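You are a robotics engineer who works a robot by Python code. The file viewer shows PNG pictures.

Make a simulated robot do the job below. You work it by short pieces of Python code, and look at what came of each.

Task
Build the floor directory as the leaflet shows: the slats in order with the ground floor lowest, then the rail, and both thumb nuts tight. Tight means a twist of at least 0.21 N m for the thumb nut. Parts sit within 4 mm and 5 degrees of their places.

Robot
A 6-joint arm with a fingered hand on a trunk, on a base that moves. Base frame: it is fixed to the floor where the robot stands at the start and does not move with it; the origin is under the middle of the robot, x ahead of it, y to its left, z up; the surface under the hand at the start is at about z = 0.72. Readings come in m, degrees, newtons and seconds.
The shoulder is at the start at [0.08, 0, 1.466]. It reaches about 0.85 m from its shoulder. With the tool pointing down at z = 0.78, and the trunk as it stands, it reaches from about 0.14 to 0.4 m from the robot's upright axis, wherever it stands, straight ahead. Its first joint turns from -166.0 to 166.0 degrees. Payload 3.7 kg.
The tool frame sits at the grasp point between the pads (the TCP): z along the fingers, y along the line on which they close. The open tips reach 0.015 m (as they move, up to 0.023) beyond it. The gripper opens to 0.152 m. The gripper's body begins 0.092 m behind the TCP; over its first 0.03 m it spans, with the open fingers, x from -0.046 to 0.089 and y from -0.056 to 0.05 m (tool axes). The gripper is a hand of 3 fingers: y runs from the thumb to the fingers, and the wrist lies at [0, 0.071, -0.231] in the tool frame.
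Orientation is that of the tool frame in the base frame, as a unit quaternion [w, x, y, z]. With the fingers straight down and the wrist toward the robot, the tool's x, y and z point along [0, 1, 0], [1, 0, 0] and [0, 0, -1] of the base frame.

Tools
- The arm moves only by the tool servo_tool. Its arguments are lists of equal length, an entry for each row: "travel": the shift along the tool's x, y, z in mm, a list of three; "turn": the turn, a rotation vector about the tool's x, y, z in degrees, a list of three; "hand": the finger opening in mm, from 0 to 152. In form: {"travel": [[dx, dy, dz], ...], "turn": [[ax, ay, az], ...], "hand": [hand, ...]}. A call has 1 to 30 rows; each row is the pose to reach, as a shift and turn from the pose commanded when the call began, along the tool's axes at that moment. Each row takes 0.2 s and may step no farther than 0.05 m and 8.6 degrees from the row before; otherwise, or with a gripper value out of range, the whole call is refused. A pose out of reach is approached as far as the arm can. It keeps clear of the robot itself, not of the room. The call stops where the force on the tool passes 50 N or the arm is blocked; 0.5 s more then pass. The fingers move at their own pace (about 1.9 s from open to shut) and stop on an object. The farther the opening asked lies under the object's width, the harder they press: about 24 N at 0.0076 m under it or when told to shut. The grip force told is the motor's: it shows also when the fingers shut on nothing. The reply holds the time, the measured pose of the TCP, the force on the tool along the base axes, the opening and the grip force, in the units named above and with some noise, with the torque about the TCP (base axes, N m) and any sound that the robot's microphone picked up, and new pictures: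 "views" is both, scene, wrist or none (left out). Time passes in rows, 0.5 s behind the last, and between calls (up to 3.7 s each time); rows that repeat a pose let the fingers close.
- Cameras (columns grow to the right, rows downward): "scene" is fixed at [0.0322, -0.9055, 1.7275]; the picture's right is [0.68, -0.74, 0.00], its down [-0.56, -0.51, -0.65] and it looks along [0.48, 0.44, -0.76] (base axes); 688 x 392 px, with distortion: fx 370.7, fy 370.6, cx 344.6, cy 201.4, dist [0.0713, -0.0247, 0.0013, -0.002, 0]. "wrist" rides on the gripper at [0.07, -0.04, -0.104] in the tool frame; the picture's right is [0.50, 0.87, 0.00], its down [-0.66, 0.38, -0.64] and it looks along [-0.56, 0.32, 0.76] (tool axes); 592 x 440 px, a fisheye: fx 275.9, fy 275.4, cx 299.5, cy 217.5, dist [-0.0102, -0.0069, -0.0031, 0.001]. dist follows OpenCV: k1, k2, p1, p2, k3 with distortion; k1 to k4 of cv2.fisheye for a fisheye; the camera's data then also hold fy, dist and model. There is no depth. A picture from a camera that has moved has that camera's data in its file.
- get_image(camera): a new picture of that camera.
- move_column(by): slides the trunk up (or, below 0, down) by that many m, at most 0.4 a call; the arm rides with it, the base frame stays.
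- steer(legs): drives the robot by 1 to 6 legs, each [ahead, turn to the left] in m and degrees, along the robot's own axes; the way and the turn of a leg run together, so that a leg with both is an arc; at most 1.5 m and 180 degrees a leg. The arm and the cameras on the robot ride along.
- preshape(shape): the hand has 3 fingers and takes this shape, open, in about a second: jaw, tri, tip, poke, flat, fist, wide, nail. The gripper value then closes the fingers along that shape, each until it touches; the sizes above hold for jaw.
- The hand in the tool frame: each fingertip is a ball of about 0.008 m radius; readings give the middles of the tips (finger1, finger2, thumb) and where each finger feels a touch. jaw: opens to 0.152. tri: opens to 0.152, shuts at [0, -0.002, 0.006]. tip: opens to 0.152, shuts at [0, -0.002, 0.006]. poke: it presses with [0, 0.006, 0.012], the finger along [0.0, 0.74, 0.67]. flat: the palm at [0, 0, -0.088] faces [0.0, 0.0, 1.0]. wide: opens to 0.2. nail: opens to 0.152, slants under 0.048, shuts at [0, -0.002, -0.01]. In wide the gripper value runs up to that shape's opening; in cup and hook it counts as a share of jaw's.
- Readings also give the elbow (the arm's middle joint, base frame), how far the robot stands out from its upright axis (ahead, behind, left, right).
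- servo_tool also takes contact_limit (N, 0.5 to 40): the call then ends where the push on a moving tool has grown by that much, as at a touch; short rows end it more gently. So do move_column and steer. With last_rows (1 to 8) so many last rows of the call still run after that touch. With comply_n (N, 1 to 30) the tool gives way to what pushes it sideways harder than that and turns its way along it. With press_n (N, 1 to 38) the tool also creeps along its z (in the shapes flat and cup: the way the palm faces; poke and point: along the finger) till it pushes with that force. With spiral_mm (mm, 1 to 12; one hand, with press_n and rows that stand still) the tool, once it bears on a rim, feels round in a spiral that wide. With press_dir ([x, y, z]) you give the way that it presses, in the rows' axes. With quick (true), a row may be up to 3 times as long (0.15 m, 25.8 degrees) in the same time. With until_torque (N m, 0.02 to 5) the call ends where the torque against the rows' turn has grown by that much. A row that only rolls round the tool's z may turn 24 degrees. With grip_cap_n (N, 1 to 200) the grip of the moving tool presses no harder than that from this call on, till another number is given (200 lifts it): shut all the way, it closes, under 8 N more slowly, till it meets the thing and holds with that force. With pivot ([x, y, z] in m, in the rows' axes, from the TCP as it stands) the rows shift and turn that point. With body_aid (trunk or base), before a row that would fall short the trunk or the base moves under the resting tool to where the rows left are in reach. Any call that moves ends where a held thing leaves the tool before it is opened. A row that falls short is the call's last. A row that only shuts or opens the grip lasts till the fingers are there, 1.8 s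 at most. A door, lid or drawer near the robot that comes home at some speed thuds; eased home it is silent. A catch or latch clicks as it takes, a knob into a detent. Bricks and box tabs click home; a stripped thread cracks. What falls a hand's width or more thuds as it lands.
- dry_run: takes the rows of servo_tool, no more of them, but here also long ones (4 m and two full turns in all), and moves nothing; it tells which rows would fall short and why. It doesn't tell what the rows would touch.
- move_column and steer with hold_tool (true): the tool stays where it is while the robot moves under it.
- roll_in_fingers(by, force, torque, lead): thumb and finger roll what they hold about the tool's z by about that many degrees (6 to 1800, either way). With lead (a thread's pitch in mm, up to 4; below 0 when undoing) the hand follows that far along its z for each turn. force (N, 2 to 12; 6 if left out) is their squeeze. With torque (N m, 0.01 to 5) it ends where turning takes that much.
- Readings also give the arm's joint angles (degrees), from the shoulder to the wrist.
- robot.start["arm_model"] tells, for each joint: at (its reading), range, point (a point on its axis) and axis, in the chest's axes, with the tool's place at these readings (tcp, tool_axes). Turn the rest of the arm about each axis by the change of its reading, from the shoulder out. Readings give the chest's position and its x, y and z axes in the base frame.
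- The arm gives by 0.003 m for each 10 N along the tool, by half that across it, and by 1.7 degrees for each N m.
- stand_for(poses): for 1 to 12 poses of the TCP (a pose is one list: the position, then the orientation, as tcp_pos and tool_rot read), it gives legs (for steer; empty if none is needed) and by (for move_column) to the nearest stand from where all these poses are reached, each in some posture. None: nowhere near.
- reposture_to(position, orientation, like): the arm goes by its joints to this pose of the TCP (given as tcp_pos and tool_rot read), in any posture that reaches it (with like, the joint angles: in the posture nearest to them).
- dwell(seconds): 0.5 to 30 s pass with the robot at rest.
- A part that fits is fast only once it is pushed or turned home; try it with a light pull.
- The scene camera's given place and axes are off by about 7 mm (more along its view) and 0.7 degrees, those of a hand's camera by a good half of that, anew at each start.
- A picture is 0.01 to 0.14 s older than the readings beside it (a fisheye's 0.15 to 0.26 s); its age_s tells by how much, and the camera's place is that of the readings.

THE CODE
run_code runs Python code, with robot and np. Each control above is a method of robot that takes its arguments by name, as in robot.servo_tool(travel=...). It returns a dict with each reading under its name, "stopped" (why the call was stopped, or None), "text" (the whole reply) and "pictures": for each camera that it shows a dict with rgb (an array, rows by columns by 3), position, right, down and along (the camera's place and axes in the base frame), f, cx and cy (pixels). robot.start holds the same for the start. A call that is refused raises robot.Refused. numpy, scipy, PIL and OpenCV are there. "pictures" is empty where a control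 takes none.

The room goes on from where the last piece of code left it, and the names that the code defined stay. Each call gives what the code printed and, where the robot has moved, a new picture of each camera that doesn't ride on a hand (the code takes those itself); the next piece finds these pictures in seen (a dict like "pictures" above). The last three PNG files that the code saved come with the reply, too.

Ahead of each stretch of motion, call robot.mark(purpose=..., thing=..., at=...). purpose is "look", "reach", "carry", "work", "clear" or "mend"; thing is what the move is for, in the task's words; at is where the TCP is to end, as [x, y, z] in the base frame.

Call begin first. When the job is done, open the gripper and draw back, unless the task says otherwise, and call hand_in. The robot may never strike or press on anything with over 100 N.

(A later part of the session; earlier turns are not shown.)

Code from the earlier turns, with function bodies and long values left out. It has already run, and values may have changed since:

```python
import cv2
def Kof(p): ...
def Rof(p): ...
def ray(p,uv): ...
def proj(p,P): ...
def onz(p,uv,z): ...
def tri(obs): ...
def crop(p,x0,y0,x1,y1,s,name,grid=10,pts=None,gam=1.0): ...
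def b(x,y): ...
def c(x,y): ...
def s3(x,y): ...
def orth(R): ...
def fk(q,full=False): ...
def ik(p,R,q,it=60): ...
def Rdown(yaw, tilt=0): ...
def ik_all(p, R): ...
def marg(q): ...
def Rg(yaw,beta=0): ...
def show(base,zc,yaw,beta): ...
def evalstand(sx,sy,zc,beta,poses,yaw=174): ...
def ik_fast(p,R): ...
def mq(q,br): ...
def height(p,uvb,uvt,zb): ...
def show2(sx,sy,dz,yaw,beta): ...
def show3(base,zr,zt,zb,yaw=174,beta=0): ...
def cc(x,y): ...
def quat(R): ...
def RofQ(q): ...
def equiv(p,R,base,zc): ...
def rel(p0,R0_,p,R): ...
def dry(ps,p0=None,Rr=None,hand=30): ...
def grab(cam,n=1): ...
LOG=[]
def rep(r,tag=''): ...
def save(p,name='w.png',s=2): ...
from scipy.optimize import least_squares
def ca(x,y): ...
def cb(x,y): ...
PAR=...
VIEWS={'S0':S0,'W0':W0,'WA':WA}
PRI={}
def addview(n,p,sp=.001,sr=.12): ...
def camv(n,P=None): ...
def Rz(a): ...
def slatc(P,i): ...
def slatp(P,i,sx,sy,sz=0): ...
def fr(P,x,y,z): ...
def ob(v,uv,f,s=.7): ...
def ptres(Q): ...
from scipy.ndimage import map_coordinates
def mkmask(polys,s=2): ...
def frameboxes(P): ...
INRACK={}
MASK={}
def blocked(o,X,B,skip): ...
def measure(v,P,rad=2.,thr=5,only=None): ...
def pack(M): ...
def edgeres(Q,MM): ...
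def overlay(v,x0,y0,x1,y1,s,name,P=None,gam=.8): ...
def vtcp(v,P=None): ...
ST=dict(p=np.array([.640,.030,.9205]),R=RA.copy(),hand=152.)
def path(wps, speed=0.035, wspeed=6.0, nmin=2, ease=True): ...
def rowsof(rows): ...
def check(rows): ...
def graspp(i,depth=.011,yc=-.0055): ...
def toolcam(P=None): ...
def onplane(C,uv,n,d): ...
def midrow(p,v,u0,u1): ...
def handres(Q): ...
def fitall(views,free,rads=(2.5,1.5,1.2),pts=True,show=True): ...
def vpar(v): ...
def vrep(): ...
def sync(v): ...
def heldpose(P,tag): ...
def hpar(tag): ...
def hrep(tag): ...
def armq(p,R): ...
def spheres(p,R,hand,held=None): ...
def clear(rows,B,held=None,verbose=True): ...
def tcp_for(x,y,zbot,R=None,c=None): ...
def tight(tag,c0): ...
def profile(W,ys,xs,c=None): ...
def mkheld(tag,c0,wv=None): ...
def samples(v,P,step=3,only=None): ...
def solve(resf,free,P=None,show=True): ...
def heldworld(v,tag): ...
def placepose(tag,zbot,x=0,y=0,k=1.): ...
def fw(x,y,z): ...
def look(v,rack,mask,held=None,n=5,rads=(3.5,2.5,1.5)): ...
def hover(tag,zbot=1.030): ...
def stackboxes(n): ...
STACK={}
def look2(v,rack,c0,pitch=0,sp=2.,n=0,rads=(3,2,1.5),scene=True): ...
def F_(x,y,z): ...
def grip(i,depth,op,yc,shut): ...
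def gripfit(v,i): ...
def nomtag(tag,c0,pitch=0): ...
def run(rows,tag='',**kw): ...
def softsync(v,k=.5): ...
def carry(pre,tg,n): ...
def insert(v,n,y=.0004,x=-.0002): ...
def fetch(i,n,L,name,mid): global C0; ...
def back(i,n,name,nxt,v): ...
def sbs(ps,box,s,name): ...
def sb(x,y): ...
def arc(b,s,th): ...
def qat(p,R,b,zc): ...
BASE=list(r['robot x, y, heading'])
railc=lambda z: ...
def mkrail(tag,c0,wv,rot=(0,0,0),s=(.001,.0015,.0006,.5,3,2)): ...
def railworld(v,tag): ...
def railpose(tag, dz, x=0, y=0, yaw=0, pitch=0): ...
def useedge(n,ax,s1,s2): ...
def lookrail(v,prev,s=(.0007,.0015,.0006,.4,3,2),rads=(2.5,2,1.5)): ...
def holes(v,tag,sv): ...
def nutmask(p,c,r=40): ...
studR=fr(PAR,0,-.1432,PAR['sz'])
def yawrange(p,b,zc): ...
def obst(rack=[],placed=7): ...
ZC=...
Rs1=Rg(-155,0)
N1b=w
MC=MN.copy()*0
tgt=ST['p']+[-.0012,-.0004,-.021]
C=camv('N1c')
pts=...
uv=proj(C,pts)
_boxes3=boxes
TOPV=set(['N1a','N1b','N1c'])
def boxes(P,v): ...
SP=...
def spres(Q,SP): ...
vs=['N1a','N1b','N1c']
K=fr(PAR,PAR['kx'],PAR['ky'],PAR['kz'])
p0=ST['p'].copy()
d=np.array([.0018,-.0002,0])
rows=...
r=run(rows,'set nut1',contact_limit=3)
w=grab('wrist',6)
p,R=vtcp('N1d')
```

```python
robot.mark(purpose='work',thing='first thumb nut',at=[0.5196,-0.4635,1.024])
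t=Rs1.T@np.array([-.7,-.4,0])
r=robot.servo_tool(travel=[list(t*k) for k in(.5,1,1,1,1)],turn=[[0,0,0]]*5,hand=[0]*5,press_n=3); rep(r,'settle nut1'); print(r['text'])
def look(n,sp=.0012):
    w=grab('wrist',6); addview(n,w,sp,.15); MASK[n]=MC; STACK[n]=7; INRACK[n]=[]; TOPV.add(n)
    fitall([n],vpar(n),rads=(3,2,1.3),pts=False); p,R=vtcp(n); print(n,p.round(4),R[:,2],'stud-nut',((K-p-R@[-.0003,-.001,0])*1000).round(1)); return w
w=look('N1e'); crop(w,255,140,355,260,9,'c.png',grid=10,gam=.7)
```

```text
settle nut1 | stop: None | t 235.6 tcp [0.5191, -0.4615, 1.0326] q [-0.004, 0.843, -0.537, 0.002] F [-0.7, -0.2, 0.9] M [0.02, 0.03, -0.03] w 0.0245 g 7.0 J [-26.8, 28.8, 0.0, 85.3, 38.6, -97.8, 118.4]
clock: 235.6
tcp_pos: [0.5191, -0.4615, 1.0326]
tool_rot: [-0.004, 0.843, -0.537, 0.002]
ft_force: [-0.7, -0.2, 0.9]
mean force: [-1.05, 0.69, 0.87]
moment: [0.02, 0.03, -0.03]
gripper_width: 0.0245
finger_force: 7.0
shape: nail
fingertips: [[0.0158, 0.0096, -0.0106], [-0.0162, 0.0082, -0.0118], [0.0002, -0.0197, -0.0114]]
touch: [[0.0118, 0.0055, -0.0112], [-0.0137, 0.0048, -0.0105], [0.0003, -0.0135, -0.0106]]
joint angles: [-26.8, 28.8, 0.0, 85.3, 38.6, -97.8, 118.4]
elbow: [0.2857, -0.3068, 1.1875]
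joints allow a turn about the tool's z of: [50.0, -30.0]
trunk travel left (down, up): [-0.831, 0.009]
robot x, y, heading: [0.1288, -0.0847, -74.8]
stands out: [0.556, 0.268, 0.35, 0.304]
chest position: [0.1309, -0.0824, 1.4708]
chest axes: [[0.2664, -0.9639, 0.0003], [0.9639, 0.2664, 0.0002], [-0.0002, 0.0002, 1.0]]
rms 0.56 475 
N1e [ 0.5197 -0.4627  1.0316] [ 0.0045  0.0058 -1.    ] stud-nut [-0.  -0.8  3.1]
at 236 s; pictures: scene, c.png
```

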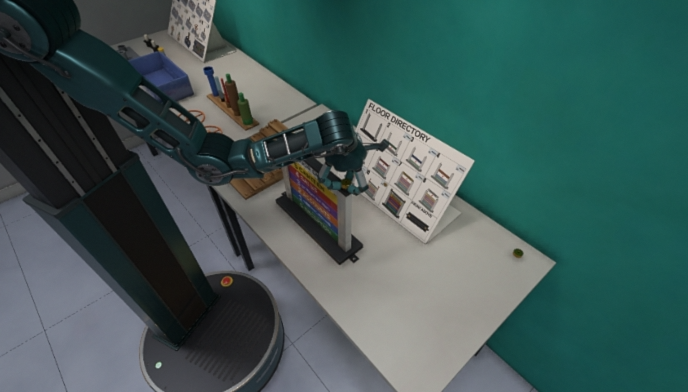

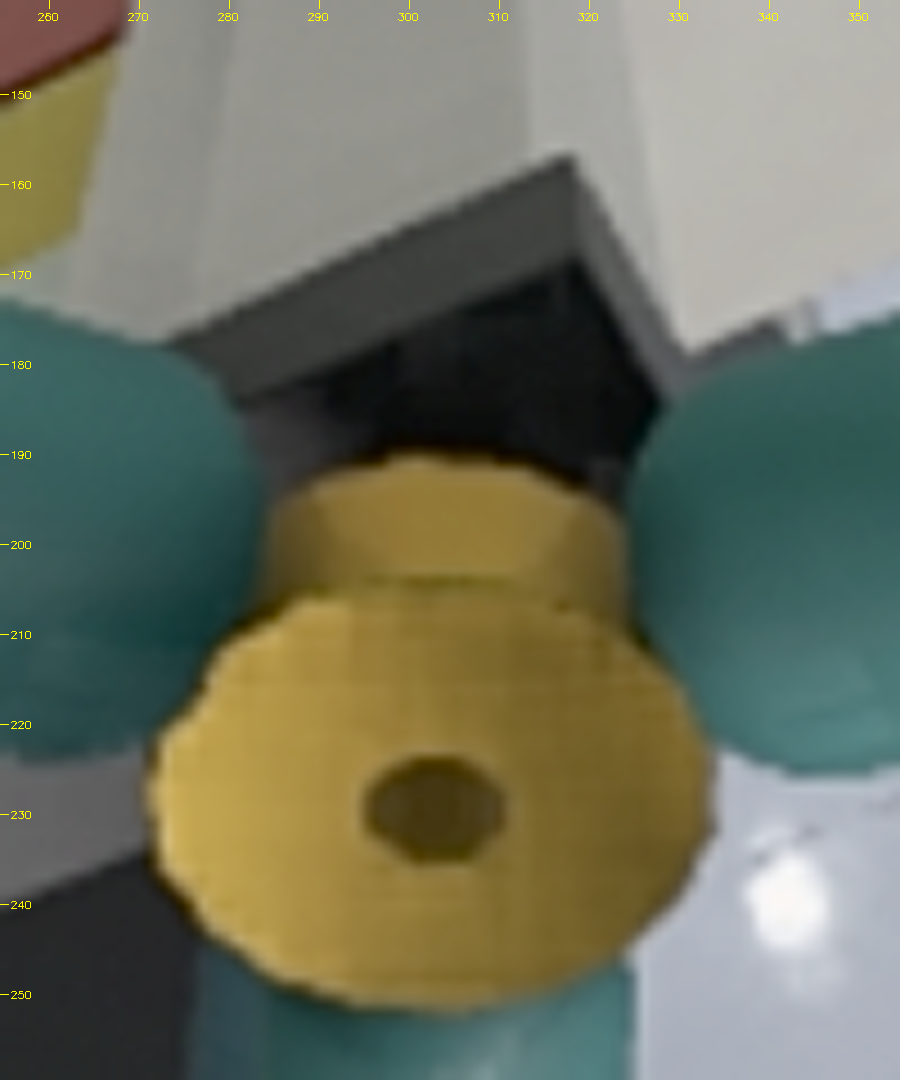

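```python
r=robot.roll_in_fingers(by=540,lead=1.0,torque=0.27,force=6); rep(r,'roll nut1 a'); print(r['text'])
w=look('N1f'); crop(w,255,140,355,260,9,'c.png',grid=10,gam=.7); save(w,'w.png')
```

```text
roll nut1 a | stop: None | t 300.5 tcp [0.5194, -0.4604, 1.0274] q [0.01, -0.671, 0.742, 0.001] F [0.2, 0.7, -0.1] M [-0.03, 0.03, -0.01] w 0.0332 g 0.0 J [-29.2, 23.3, 0.0, 93.5, 25.3, -84.3, 145.6]
clock: 300.5
tcp_pos: [0.5194, -0.4604, 1.0274]
tool_rot: [0.01, -0.671, 0.742, 0.001]
ft_force: [0.2, 0.7, -0.1]
mean force: [-0.46, 0.05, -0.01]
moment: [-0.03, 0.03, -0.01]
gripper_width: 0.0332
finger_force: 0.0
shape: nail
fingertips: [[0.022, 0.0129, -0.0099], [-0.0218, 0.0133, -0.0098], [-0.0001, -0.025, -0.0101]]
joint angles: [-29.2, 23.3, 0.0, 93.5, 25.3, -84.3, 145.6]
elbow: [0.2701, -0.2796, 1.1716]
trunk travel left (down, up): [-0.831, 0.009]
robot x, y, heading: [0.1288, -0.0847, -74.8]
stands out: [0.576, 0.268, 0.35, 0.304]
chest position: [0.1313, -0.0828, 1.4708]
chest axes: [[0.2664, -0.9639, 0.0], [0.9639, 0.2664, -0.0001], [0.0001, 0.0, 1.0]]
fingers rolled: 310.0
strokes: 10
rms 0.55 439 
N1f [ 0.5195 -0.4618  1.0264] [ 0.0131  0.014  -0.9998] stud-nut [-0.1 -1.3  8.3]
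at 301 s; pictures: scene, c.png, w.png
```

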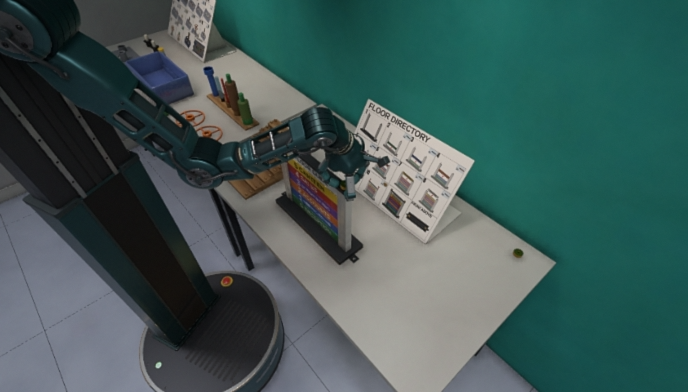

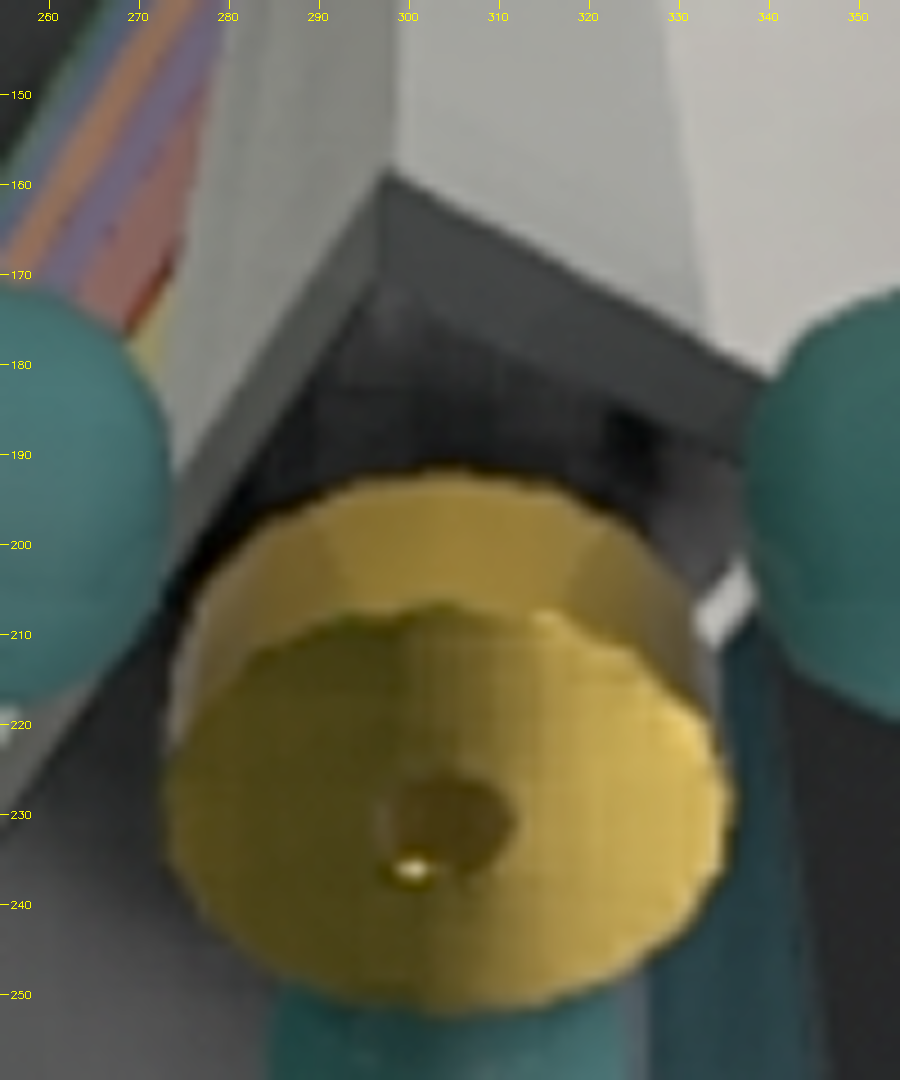

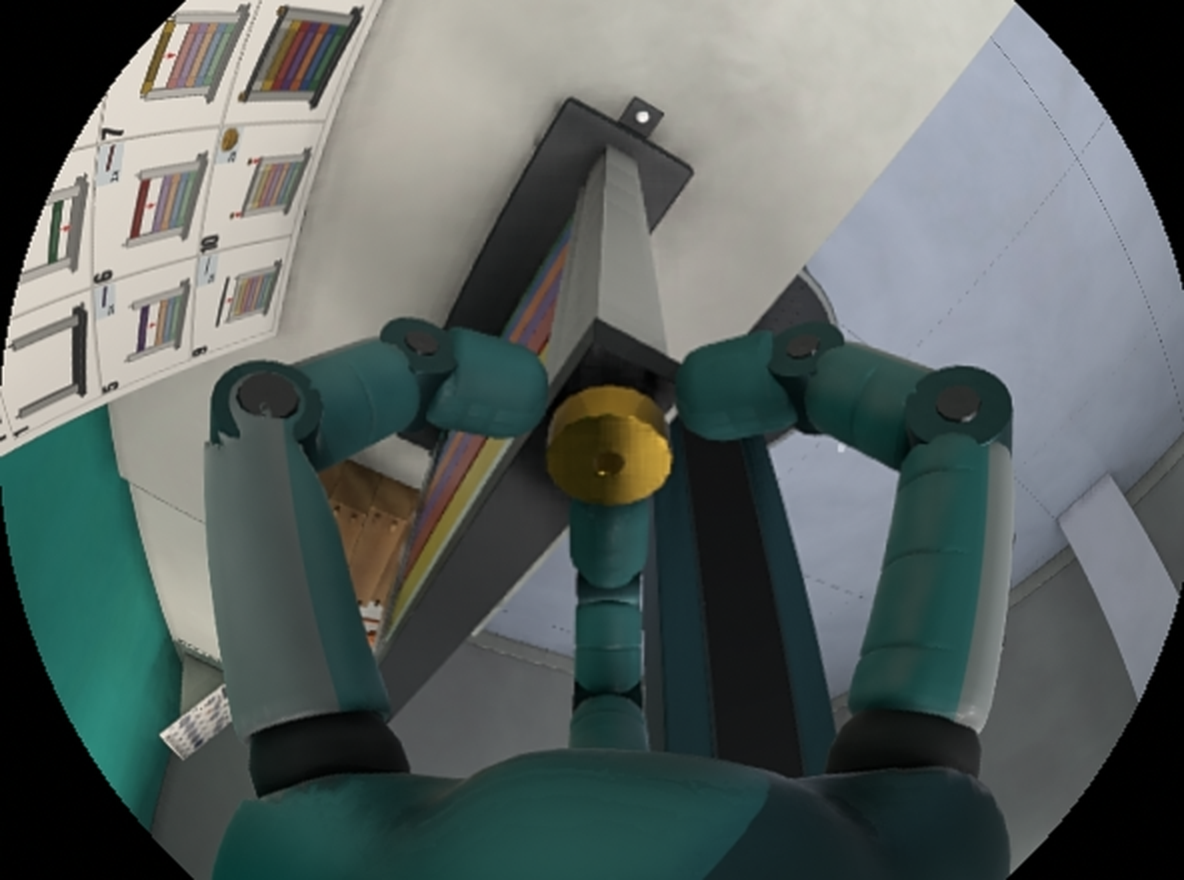

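```python
def nutedge(w,c=(303,222),rmax=45):
    im=w['f32']; s=(im[...,0]+im[...,1])/2-im[...,2]; sat=s/(im.mean(2)+20)
    pts=[]
    for a in np.arange(0,360,4):
        d=np.array([np.cos(np.radians(a)),np.sin(np.radians(a))]); t=np.arange(15,rmax,.2); q=np.array(c)+t[:,None]*d
        v=map_coordinates(np.minimum(sat,(im[...,0]-im[...,2])/(im.mean(2)+20)),[q[:,1],q[:,0]],order=1); k=np.where(v<.25)[0]
        if len(k) and k[0]>0: pts.append(q[k[0]])
    return np.array(pts)
def nutsil(C,top,ax,R_,H):
    ax=ax/np.linalg.norm(ax); u=np.cross(ax,[1,0,0]); u/=np.linalg.norm(u); v=np.cross(ax,u); a=np.linspace(0,2*np.pi,120,endpoint=False)
    ring=R_*(np.outer(np.cos(a),u)+np.outer(np.sin(a),v)); uv=proj(C,np.r_[top+ring,top-ax*H+ring]); return uv,cv2.convexHull(uv.astype(np.float32))
def nutfit(v,hole,K,c=(303,222),fixxy=False,R0_=.0137,H0=.014):
    C=camv(v); E=nutedge(VIEWS[v],c)
    def F(x):
        top=np.array([K[0]+x[0]/1e3,K[1]+x[1]/1e3,1.04+x[2]/1e3]); uv,h=nutsil(C,top,np.array([x[3]/57.3,x[4]/57.3,1]),x[5]/1e3,x[6]/1e3)
        e=[cv2.pointPolygonTest(h,(float(p[0]),float(p[1])),True)/.7 for p in E]
        return np.r_[e,(proj(C,top)[0]-hole)/.3,x[0]/(.05 if fixxy else 1),x[1]/(.05 if fixxy else 1),x[3]/2,x[4]/2,(x[5]-R0_*1e3)/.3,(x[6]-H0*1e3)/.5]
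    s=least_squares(F,[0,0,0,0,0,R0_*1e3,H0*1e3],diff_step=None,x_scale=1,loss='soft_l1',jac=lambda x:np.array([(F(x+d*.05)-F(x-d*.05))/.1 for d in np.eye(7)]).T)
    x=s.x; print(v,'dxy',x[:2].round(1),'top z %.4f'%(1.04+x[2]/1e3),'tilt',x[3:5].round(1),'R,H',x[5:].round(1),'bottom %.4f'%(1.04+(x[2]-x[6])/1e3),'rms',np.sqrt(np.mean(s.fun**2)).round(2)); return x,E
for f in(True,False): x,E=nutfit('N1f',(304.2,231.2),K,fixxy=f)
print('rail top',PAR['zt']+PAR['tt'])
for v,h in(('N1d',(302.8,229.4)),('N1e',(302.8,229.5)),('N1f',(304.2,231.2))):
    C=camv(v); d=ray(C,h)[0]; t=((K-C['position'])[:2]@d[:2])/(d[:2]@d[:2]); print(v,(C['position']+t*d).round(4))
crop(VIEWS['N1f'],255,170,355,270,9,'c.png',grid=10,gam=.7,pts=E)
```

```text
N1f dxy [-0.1 -0. ] top z 1.0430 tilt [0.4 0.9] R,H [13.6 11.5] bottom 1.0315 rms 1.16
N1f dxy [-0.4  0.2] top z 1.0427 tilt [-0.6  0.4] R,H [13.7 11.6] bottom 1.0311 rms 1.11
rail top 1.0237592805162057
N1d [ 0.5213 -0.4616  1.0464]
N1e [ 0.5207 -0.4624  1.0463]
N1f [ 0.5201 -0.4629  1.0427]
at 301 s; pictures: c.png
```

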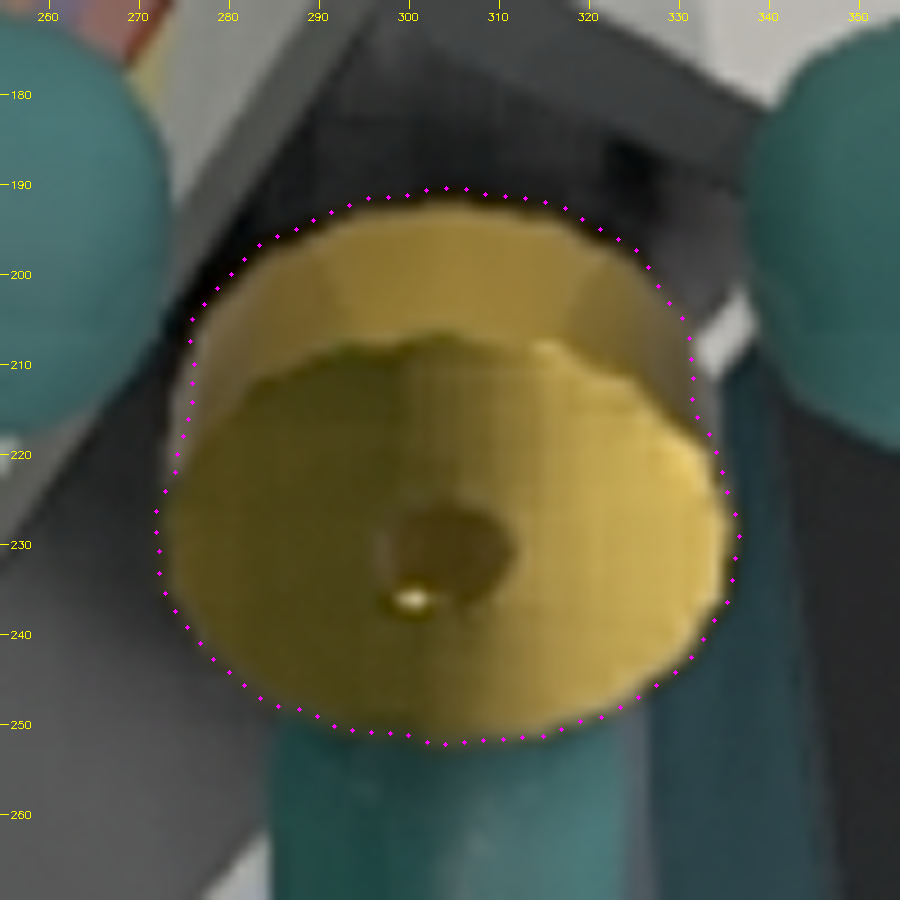

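```python
sync('N1f'); ST['hand']=33
Rm=RofQ(LOG[-1][1]['tool_rot']); print(Rm[:,2],ST['R'][:,2])
def yawof(R): 
    return min(np.arange(-180,180,.5),key=lambda y:np.linalg.norm(Rg(y,0)-R))
print(yawof(ST['R']))
NO2=np.array([0,-.0005,0])
def pose(yaw,z,K): R=Rg(yaw,0); return np.array([K[0],K[1],z])-R@NO2,R
for y in(-120,-125,-130,-135,165,160,155,150): print(y,qat(*pose(y,1.0255,K),BASE,ZC))
rows=[(*pose(y,1.0255,K),36) for y in list(np.arange(-180,-119,6))+list(np.arange(-126,-216,-6))]
print(robot.dry_run(**rowsof(rows))['text'])
print(clear(rows,obst(),verbose=True).round(3))
```

```text
[ 0.0135  0.0149 -0.9998] [ 0.0131  0.014  -0.9998]
174.5
-120 [ -28.   37.   69.   42. -113.   87.]
-125 [ -27.   36.   71.   42. -111.   92.]
-130 [ -27.   34.   73.   42. -108.   96.]
-135 [ -27.   33.   76.   42. -106.  100.]
165 [-32.  23.  94.  18. -81. 155.]
160 [-33.  22.  95.  14. -80. 160.]
155 [-33.  22.  95.  11. -79. 165.]
150 [-34.  22.  96.   7. -78. 170.]
every row is in reach
fingertips at the last pose, as now bent (base frame): [[0.497, -0.474, 1.037], [0.519, -0.436, 1.037], [0.541, -0.474, 1.037]]
[ 0.52  -0.463  1.026] clr -7 ('finger', 'toprail') [-30.  25.  91.  27. -86. 140.]
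[ 0.52  -0.463  1.026] clr -4 ('finger', 'toprail') [-29.  25.  90.  30. -88. 135.]
[ 0.52  -0.463  1.026] clr -3 ('finger', 'toprail') [-28.  26.  88.  33. -90. 129.]
[ 0.52  -0.463  1.026] clr -1 ('finger', 'toprail') [-28.  28.  86.  36. -93. 124.]
[ 0.52  -0.463  1.026] clr 0 ('finger', 'toprail') [-28.  29.  84.  38. -96. 119.]
[ 0.52  -0.463  1.026] clr -1 ('finger', 'toprail') [-27.  30.  82.  39. -99. 113.]
[ 0.52  -0.463  1.026] clr -3 ('finger', 'toprail') [ -27.   31.   79.   41. -102.  108.]
[ 0.52  -0.463  1.026] clr -5 ('finger', 'toprail') [ -27.   33.   77.   42. -105.  103.]
[ 0.52  -0.463  1.026] clr -7 ('finger', 'toprail') [ -27.   34.   74.   42. -107.   98.]
[ 0.52  -0.463  1.026] clr -9 ('finger', 'toprail') [ -27.   35.   72.   42. -110.   93.]
[ 0.52  -0.463  1.026] clr -9 ('finger', 'toprail') [ -28.   37.   69.   42. -113.   87.]
[ 0.52  -0.463  1.026] clr -9 ('finger', 'toprail') [ -27.   35.   72.   42. -110.   93.]
[ 0.52  -0.463  1.026] clr -7 ('finger', 'toprail') [ -27.   34.   74.   42. -107.   98.]
[ 0.52  -0.463  1.026] clr -5 ('finger', 'toprail') [ -27.   33.   77.   42. -105.  103.]
[ 0.52  -0.463  1.026] clr -3 ('finger', 'toprail') [ -27.   31.   79.   41. -102.  108.]
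[ 0.52  -0.463  1.026] clr -1 ('finger', 'toprail') [-27.  30.  82.  39. -99. 113.]
[ 0.52  -0.463  1.026] clr 0 ('finger', 'toprail') [-28.  29.  84.  38. -96. 119.]
[ 0.52  -0.463  1.026] clr -1 ('finger', 'toprail') [-28.  28.  86.  36. -93. 124.]
[ 0.52  -0.463  1.026] clr -3 ('finger', 'toprail') [-28.  26.  88.  33. -90. 129.]
[ 0.52  -0.463  1.026] clr -4 ('finger', 'toprail') [-29.  25.  90.  30. -88. 135.]
[ 0.52  -0.463  1.026] clr -7 ('finger', 'toprail') [-30.  25.  91.  27. -86. 140.]
[ 0.52  -0.463  1.026] clr -9 ('finger', 'toprail') [-30.  24.  92.  24. -83. 146.]
[ 0.52  -0.463  1.026] clr -9 ('finger', 'toprail') [-31.  23.  94.  20. -82. 152.]
[ 0.52  -0.463  1.026] clr -9 ('finger', 'toprail') [-32.  22.  95.  16. -80. 158.]
[ 0.52  -0.463  1.026] clr -9 ('finger', 'toprail') [-33.  22.  95.  11. -79. 164.]
[ 0.52  -0.463  1.026] clr -9 ('finger', 'toprail') [-34.  22.  96.   7. -78. 170.]
[-0.007 -0.004 -0.003 -0.001  0.    -0.001 -0.003 -0.005 -0.007 -0.009 -0.009 -0.009 -0.007 -0.005 -0.003 -0.001  0.    -0.001 -0.003 -0.004 -0.007
 -0.009 -0.009 -0.009 -0.009 -0.009]
at 301 s; pictures: scene
```

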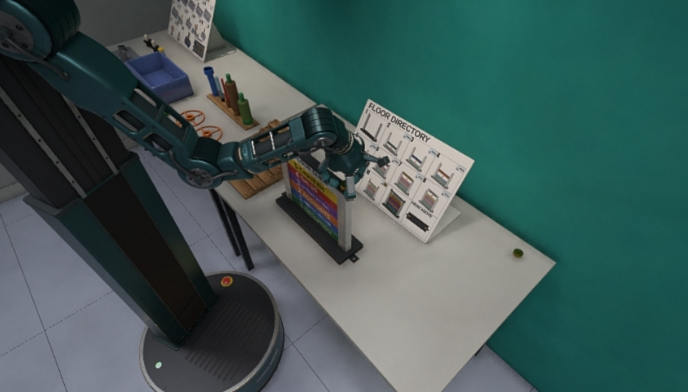

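```python
NO2=np.zeros(3); zs=1.0255
pA,RA=pose(-125,zs,K)
rows=path([(pA,RA,35)],wspeed=8.3,ease=False); rows=[(p,R,35) for p,R,h in rows]
r=run(rows,'back'); 
FW=np.array([.1,.28,.48,.68,.88,1.])
rows=[(pA,RA,0)]+[(*pose(-125-80*k,zs,K),0) for k in FW]
r=run(rows,'stroke1',grip_cap_n=8,until_torque=.15); print(r['text'])
w=look('N1g'); crop(w,255,150,355,270,9,'c.png',grid=10,gam=.7)
```

```text
back | stop: None | t 302.5 tcp [0.5211, -0.4604, 1.0265] q [0.0, 0.954, -0.3, 0.002] F [0.1, 0.5, 0.3] M [0.01, -0.06, -0.02] w 0.0333 g 0.1 J [-26.9, 35.0, 0.0, 72.6, 42.5, -111.5, 92.1]
stroke1 | stop: None | t 305.1 tcp [0.5177, -0.46, 1.0273] q [0.001, -0.533, 0.846, 0.001] F [-2.0, 1.1, 0.5] M [-0.01, -0.02, 0.06] w 0.0232 g 8.1 J [-32.7, 21.4, 0.0, 96.4, 10.8, -79.1, 165.3]
clock: 305.1
tcp_pos: [0.5177, -0.46, 1.0273]
tool_rot: [0.001, -0.533, 0.846, 0.001]
ft_force: [-2.0, 1.1, 0.5]
moment: [-0.01, -0.02, 0.06]
gripper_width: 0.0232
finger_force: 8.1
shape: nail
fingertips: [[0.0169, 0.0102, -0.0094], [-0.0176, 0.0097, -0.0099], [-0.0006, -0.0194, -0.0114]]
touch: [[0.0111, 0.0059, -0.01], [-0.0119, 0.0066, -0.01], [-0.0014, -0.0132, -0.0112]]
joint angles: [-32.7, 21.4, 0.0, 96.4, 10.8, -79.1, 165.3]
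elbow: [0.2696, -0.2645, 1.1638]
joints allow a turn about the tool's z of: [0.0, -80.0]
trunk travel left (down, up): [-0.831, 0.009]
robot x, y, heading: [0.1288, -0.0847, -74.8]
stands out: [0.576, 0.268, 0.336, 0.304]
chest position: [0.1318, -0.0841, 1.471]
chest axes: [[0.2663, -0.9639, 0.0004], [0.9639, 0.2663, 0.0003], [-0.0004, 0.0003, 1.0]]
rms 1.06 209 
N1g [ 0.5206 -0.4624  1.0252] [ 0.0017  0.0044 -1.    ] stud-nut [-1.2 -0.3  9.5]
at 305 s; pictures: scene, c.png
```

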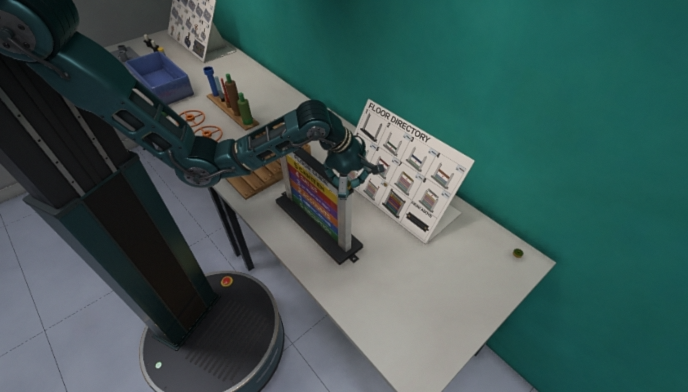

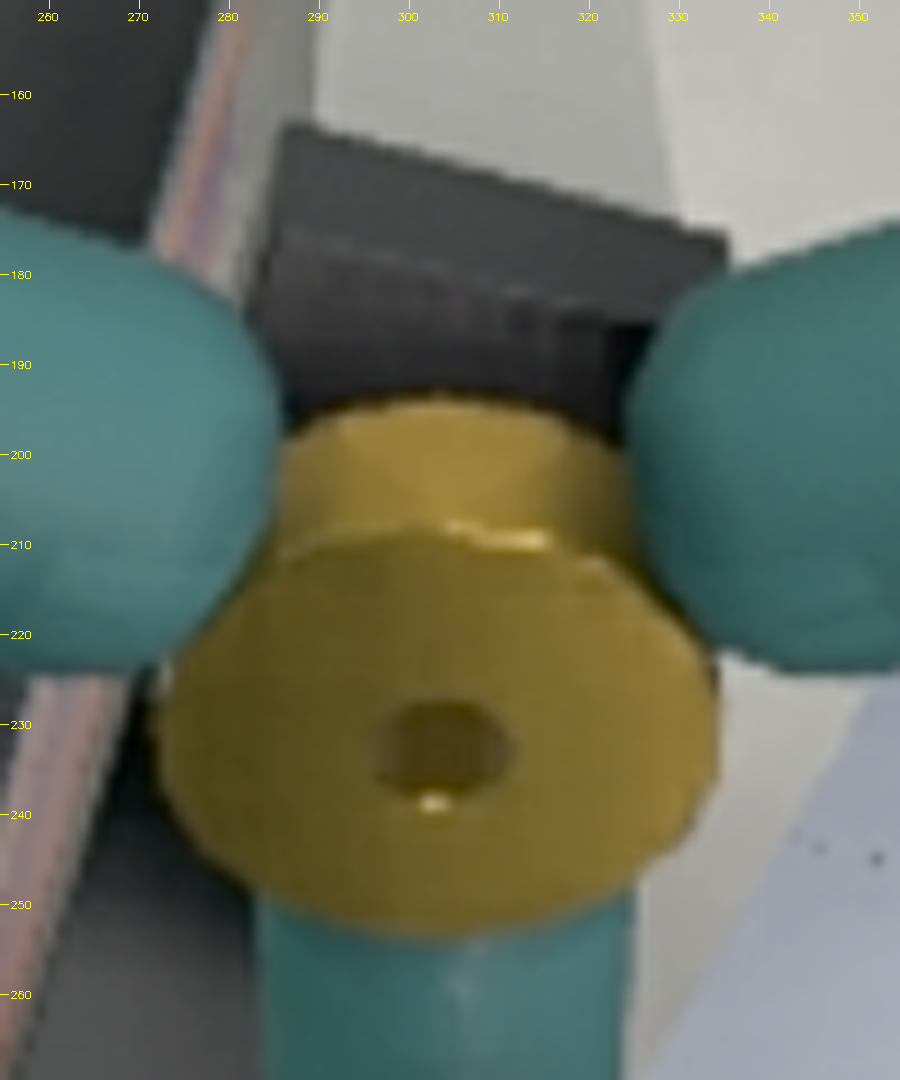

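```python
BW=np.array([.2,.5,.8,1.])
def stroke(y0,span,z,K,tag,ut=.15,cap=8,op=35,fw=FW):
    ycur=yawof(ST['R']); d=(y0-ycur)%360
    pA,RA=pose(y0,z,K); p1=ST['p'].copy()
    if np.linalg.norm(pA-p1)>1e-5 or np.linalg.norm(Rg(ycur,0)-ST['R'])>.001:
        rows=[(p1,ST['R'],op)]+[(p,R,op) for p,R,h in path([(pA,RA,op)],wspeed=8.3,ease=False)]
    else: rows=[(p1,ST['R'],op)]+[(pA,Rg(ycur+d*k,0),op) for k in BW]
    r=robot.servo_tool(**rowsof(rows)); LOG.append((tag+'b',r))
    if r['stopped']: rep(r,tag+' back'); ST.update(p=np.array(r['tcp_pos']),R=RofQ(r['tool_rot']),hand=op); return r
    ST.update(p=pA,R=RA,hand=op); print('   back F',r['ft_force'],'M',r['moment'],r['tcp_pos'],'w',r['gripper_width'])
    return run([(pA,RA,0)]+[(pA,Rg(y0-span*k,0),0) for k in fw],tag,grip_cap_n=cap,until_torque=ut)
for i in range(2,6):
    r=stroke(-125,80,zs,K,'stroke%d'%i); print('   ',r.get('touch'),r.get('sound'))
    if r['stopped'] or np.linalg.norm(r['ft_force'])>8: break
def look(n,sp=.0015,rads=(5,3,2,1.3)):
    w=grab('wrist',6); addview(n,w,sp,.15); MASK[n]=MC; STACK[n]=7; INRACK[n]=[]; TOPV.add(n)
    fitall([n],vpar(n),rads=rads,pts=False); p,R=vtcp(n); print(n,p.round(4),R[:,2],'stud-tcp',((K-p)*1000).round(1)); return w
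w=look('N1h'); overlay('N1h',230,130,380,280,7,'c.png')
crop(w,255,150,355,270,9,'c2.png',grid=10,gam=.7)
```

```text
back F [-0.5, 0.4, 0.3] M [0.0, 0.04, -0.01] [0.5206, -0.4611, 1.0264] w 0.0346
stroke2 | stop: None | t 309.8 tcp [0.5188, -0.4614, 1.0267] q [0.002, -0.533, 0.846, 0.001] F [-4.3, 1.8, 0.0] M [-0.02, -0.04, 0.03] w 0.0227 g 7.7 J [-32.6, 21.5, 0.0, 96.3, 10.8, -79.2, 165.4]
    [[0.0112, 0.0052, -0.0104], [-0.0139, 0.0056, -0.0098], [0.0011, -0.0138, -0.0113]] None
   back F [0.6, 0.4, -0.4] M [-0.02, 0.0, 0.01] [0.5203, -0.4605, 1.0282] w 0.0351
stroke3 | stop: None | t 314.7 tcp [0.5195, -0.4624, 1.0264] q [0.002, -0.533, 0.846, -0.001] F [-4.4, 1.2, 0.0] M [0.01, -0.03, 0.04] w 0.0235 g 8.0 J [-32.7, 21.4, 0.0, 96.5, 10.7, -79.1, 165.4]
    [[0.0106, 0.0071, -0.0101], [-0.0122, 0.0087, -0.0102], [-0.0016, -0.0137, -0.0107]] None
   back F [1.1, -0.2, 0.7] M [0.02, 0.03, 0.02] [0.5206, -0.4623, 1.0259] w 0.0342
stroke4 | stop: None | t 319.3 tcp [0.5191, -0.4617, 1.0267] q [0.001, -0.534, 0.846, 0.0] F [-4.2, 0.0, -0.6] M [0.01, 0.01, 0.05] w 0.0226 g 8.3 J [-32.7, 21.5, 0.0, 96.3, 10.7, -79.1, 165.3]
    [[0.0104, 0.008, -0.0102], [-0.0127, 0.0069, -0.0103], [-0.0011, -0.0127, -0.0107]] None
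   back F [0.6, -0.6, -0.7] M [0.03, -0.01, -0.02] [0.5207, -0.4613, 1.0271] w 0.0351
stroke5 | stop: None | t 324.4 tcp [0.5181, -0.4621, 1.0274] q [0.001, -0.533, 0.846, -0.001] F [-5.1, 2.7, -0.1] M [0.0, -0.03, 0.05] w 0.0227 g 7.6 J [-32.6, 21.6, 0.0, 96.2, 10.8, -79.1, 165.3]
    [[0.0104, 0.0052, -0.0102], [-0.014, 0.0069, -0.0106], [-0.0001, -0.0127, -0.0092]] None
rms 0.83 434 
N1h [ 0.519  -0.4627  1.0255] [ 0.0075  0.0032 -1.    ] stud-tcp [ 1.4 -0.2  9.2]
at 324 s; pictures: scene, c.png, c2.png
```

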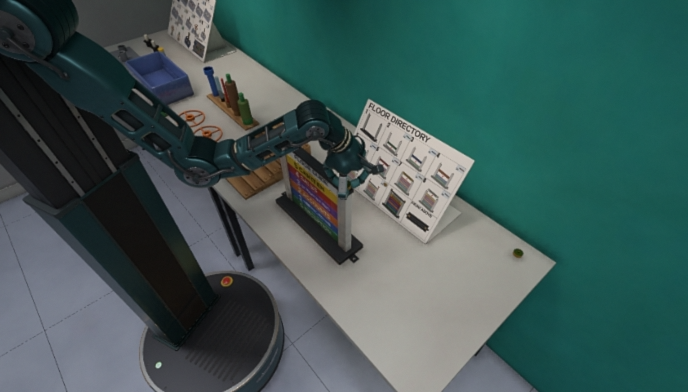

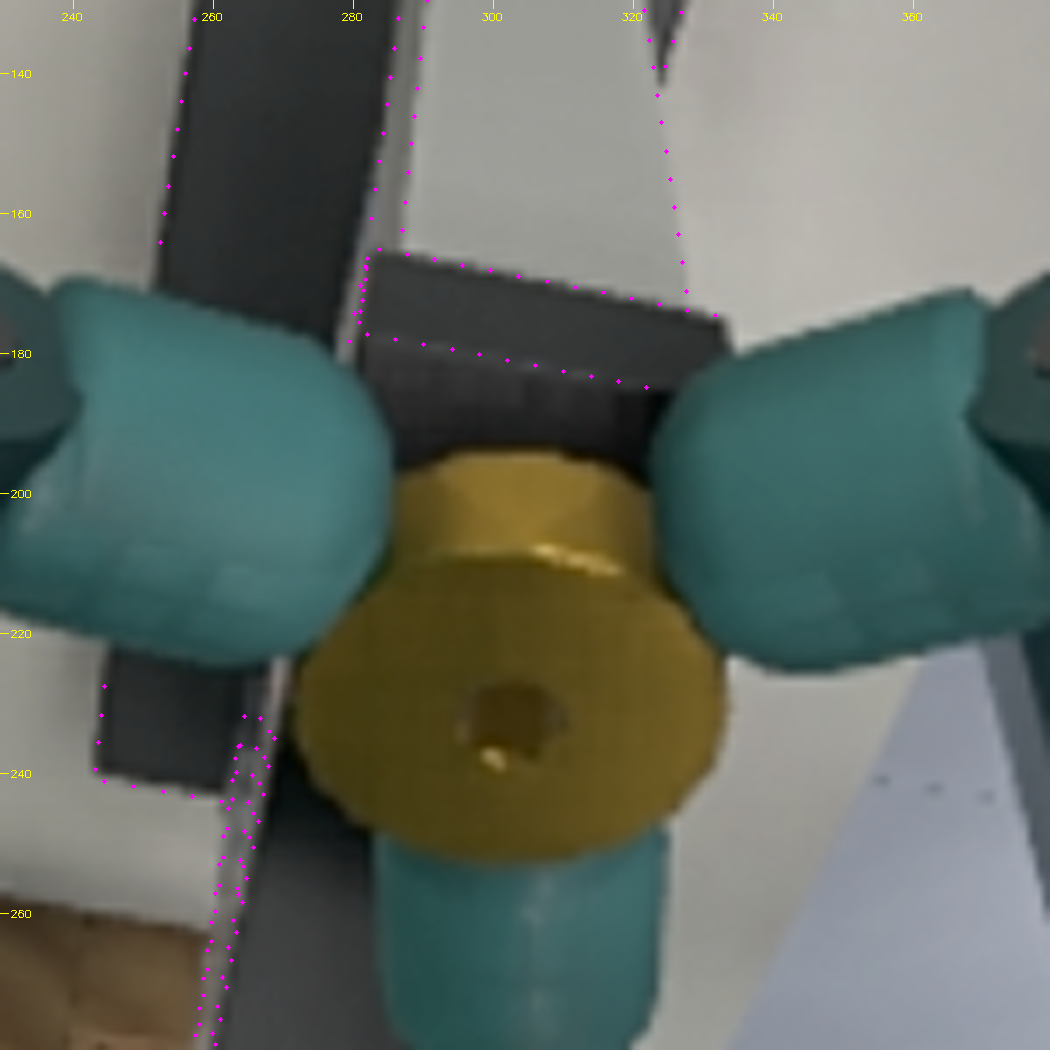

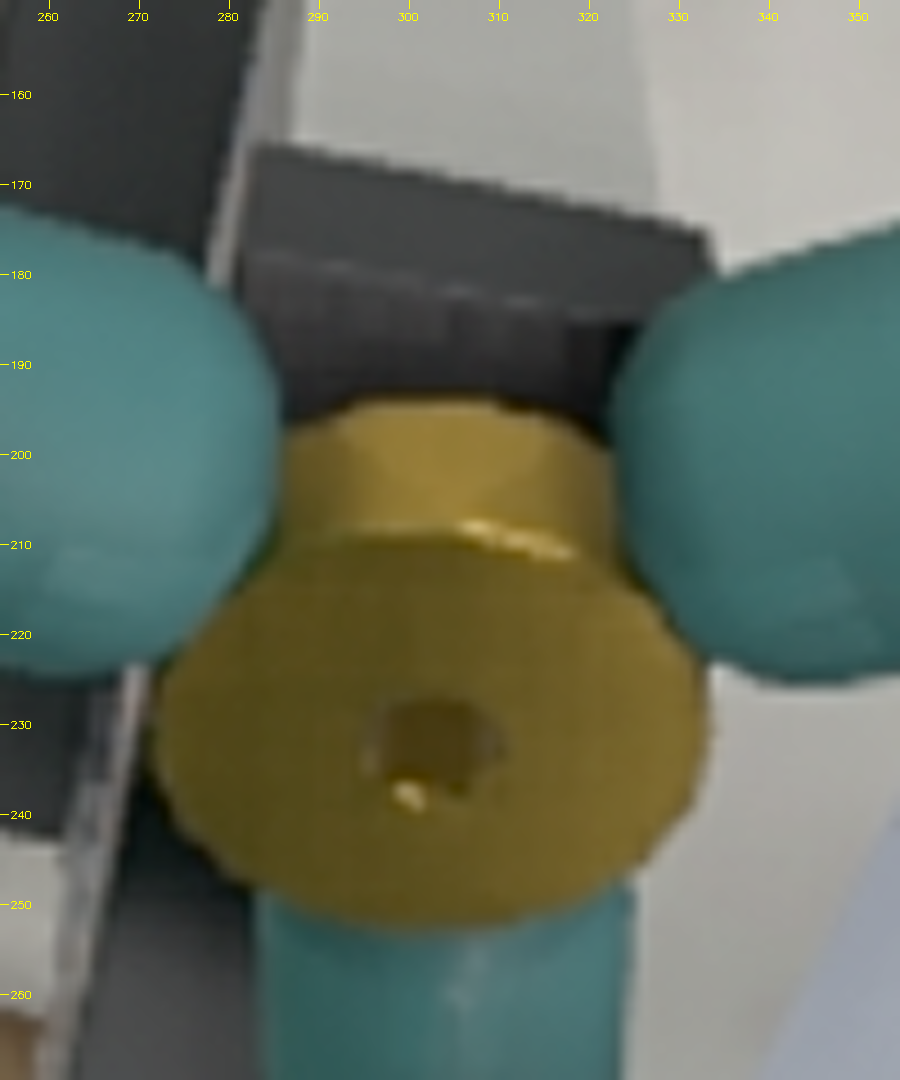

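```python
def nutz(v,h,K=None):
    K=globals()['K'] if K is None else K
    C=camv(v); d=ray(C,h)[0]; t=((K-C['position'])[:2]@d[:2])/(d[:2]@d[:2]); return (C['position']+t*d).round(4)
print(nutz('N1f',(304.2,231.2)),nutz('N1h',(302.8,232.3)))
for i in range(6): PAR['N1g_%d'%i]=0.
fitall(['N1g'],vpar('N1g'),rads=(5,4,3,2,1.3),pts=False); print(vtcp('N1g')[0],nutz('N1g',(304,233)))
w=look('N1i'); crop(w,255,150,355,270,9,'c2.png',grid=10,gam=.7); save(w,'w.png')
s=grab('scene',6); crop(s,320,160,380,210,14,'s.png')
```

```text
[ 0.5201 -0.4629  1.0427] [ 0.5198 -0.4629  1.0414]
rms 1.23 247 
[ 0.5204 -0.4627  1.026 ] [ 0.5207 -0.4628  1.0421]
rms 0.83 434 
N1i [ 0.519  -0.4627  1.0255] [ 0.0075  0.0032 -1.    ] stud-tcp [ 1.4 -0.1  9.2]
at 324 s; pictures: c2.png, w.png, s.png
```

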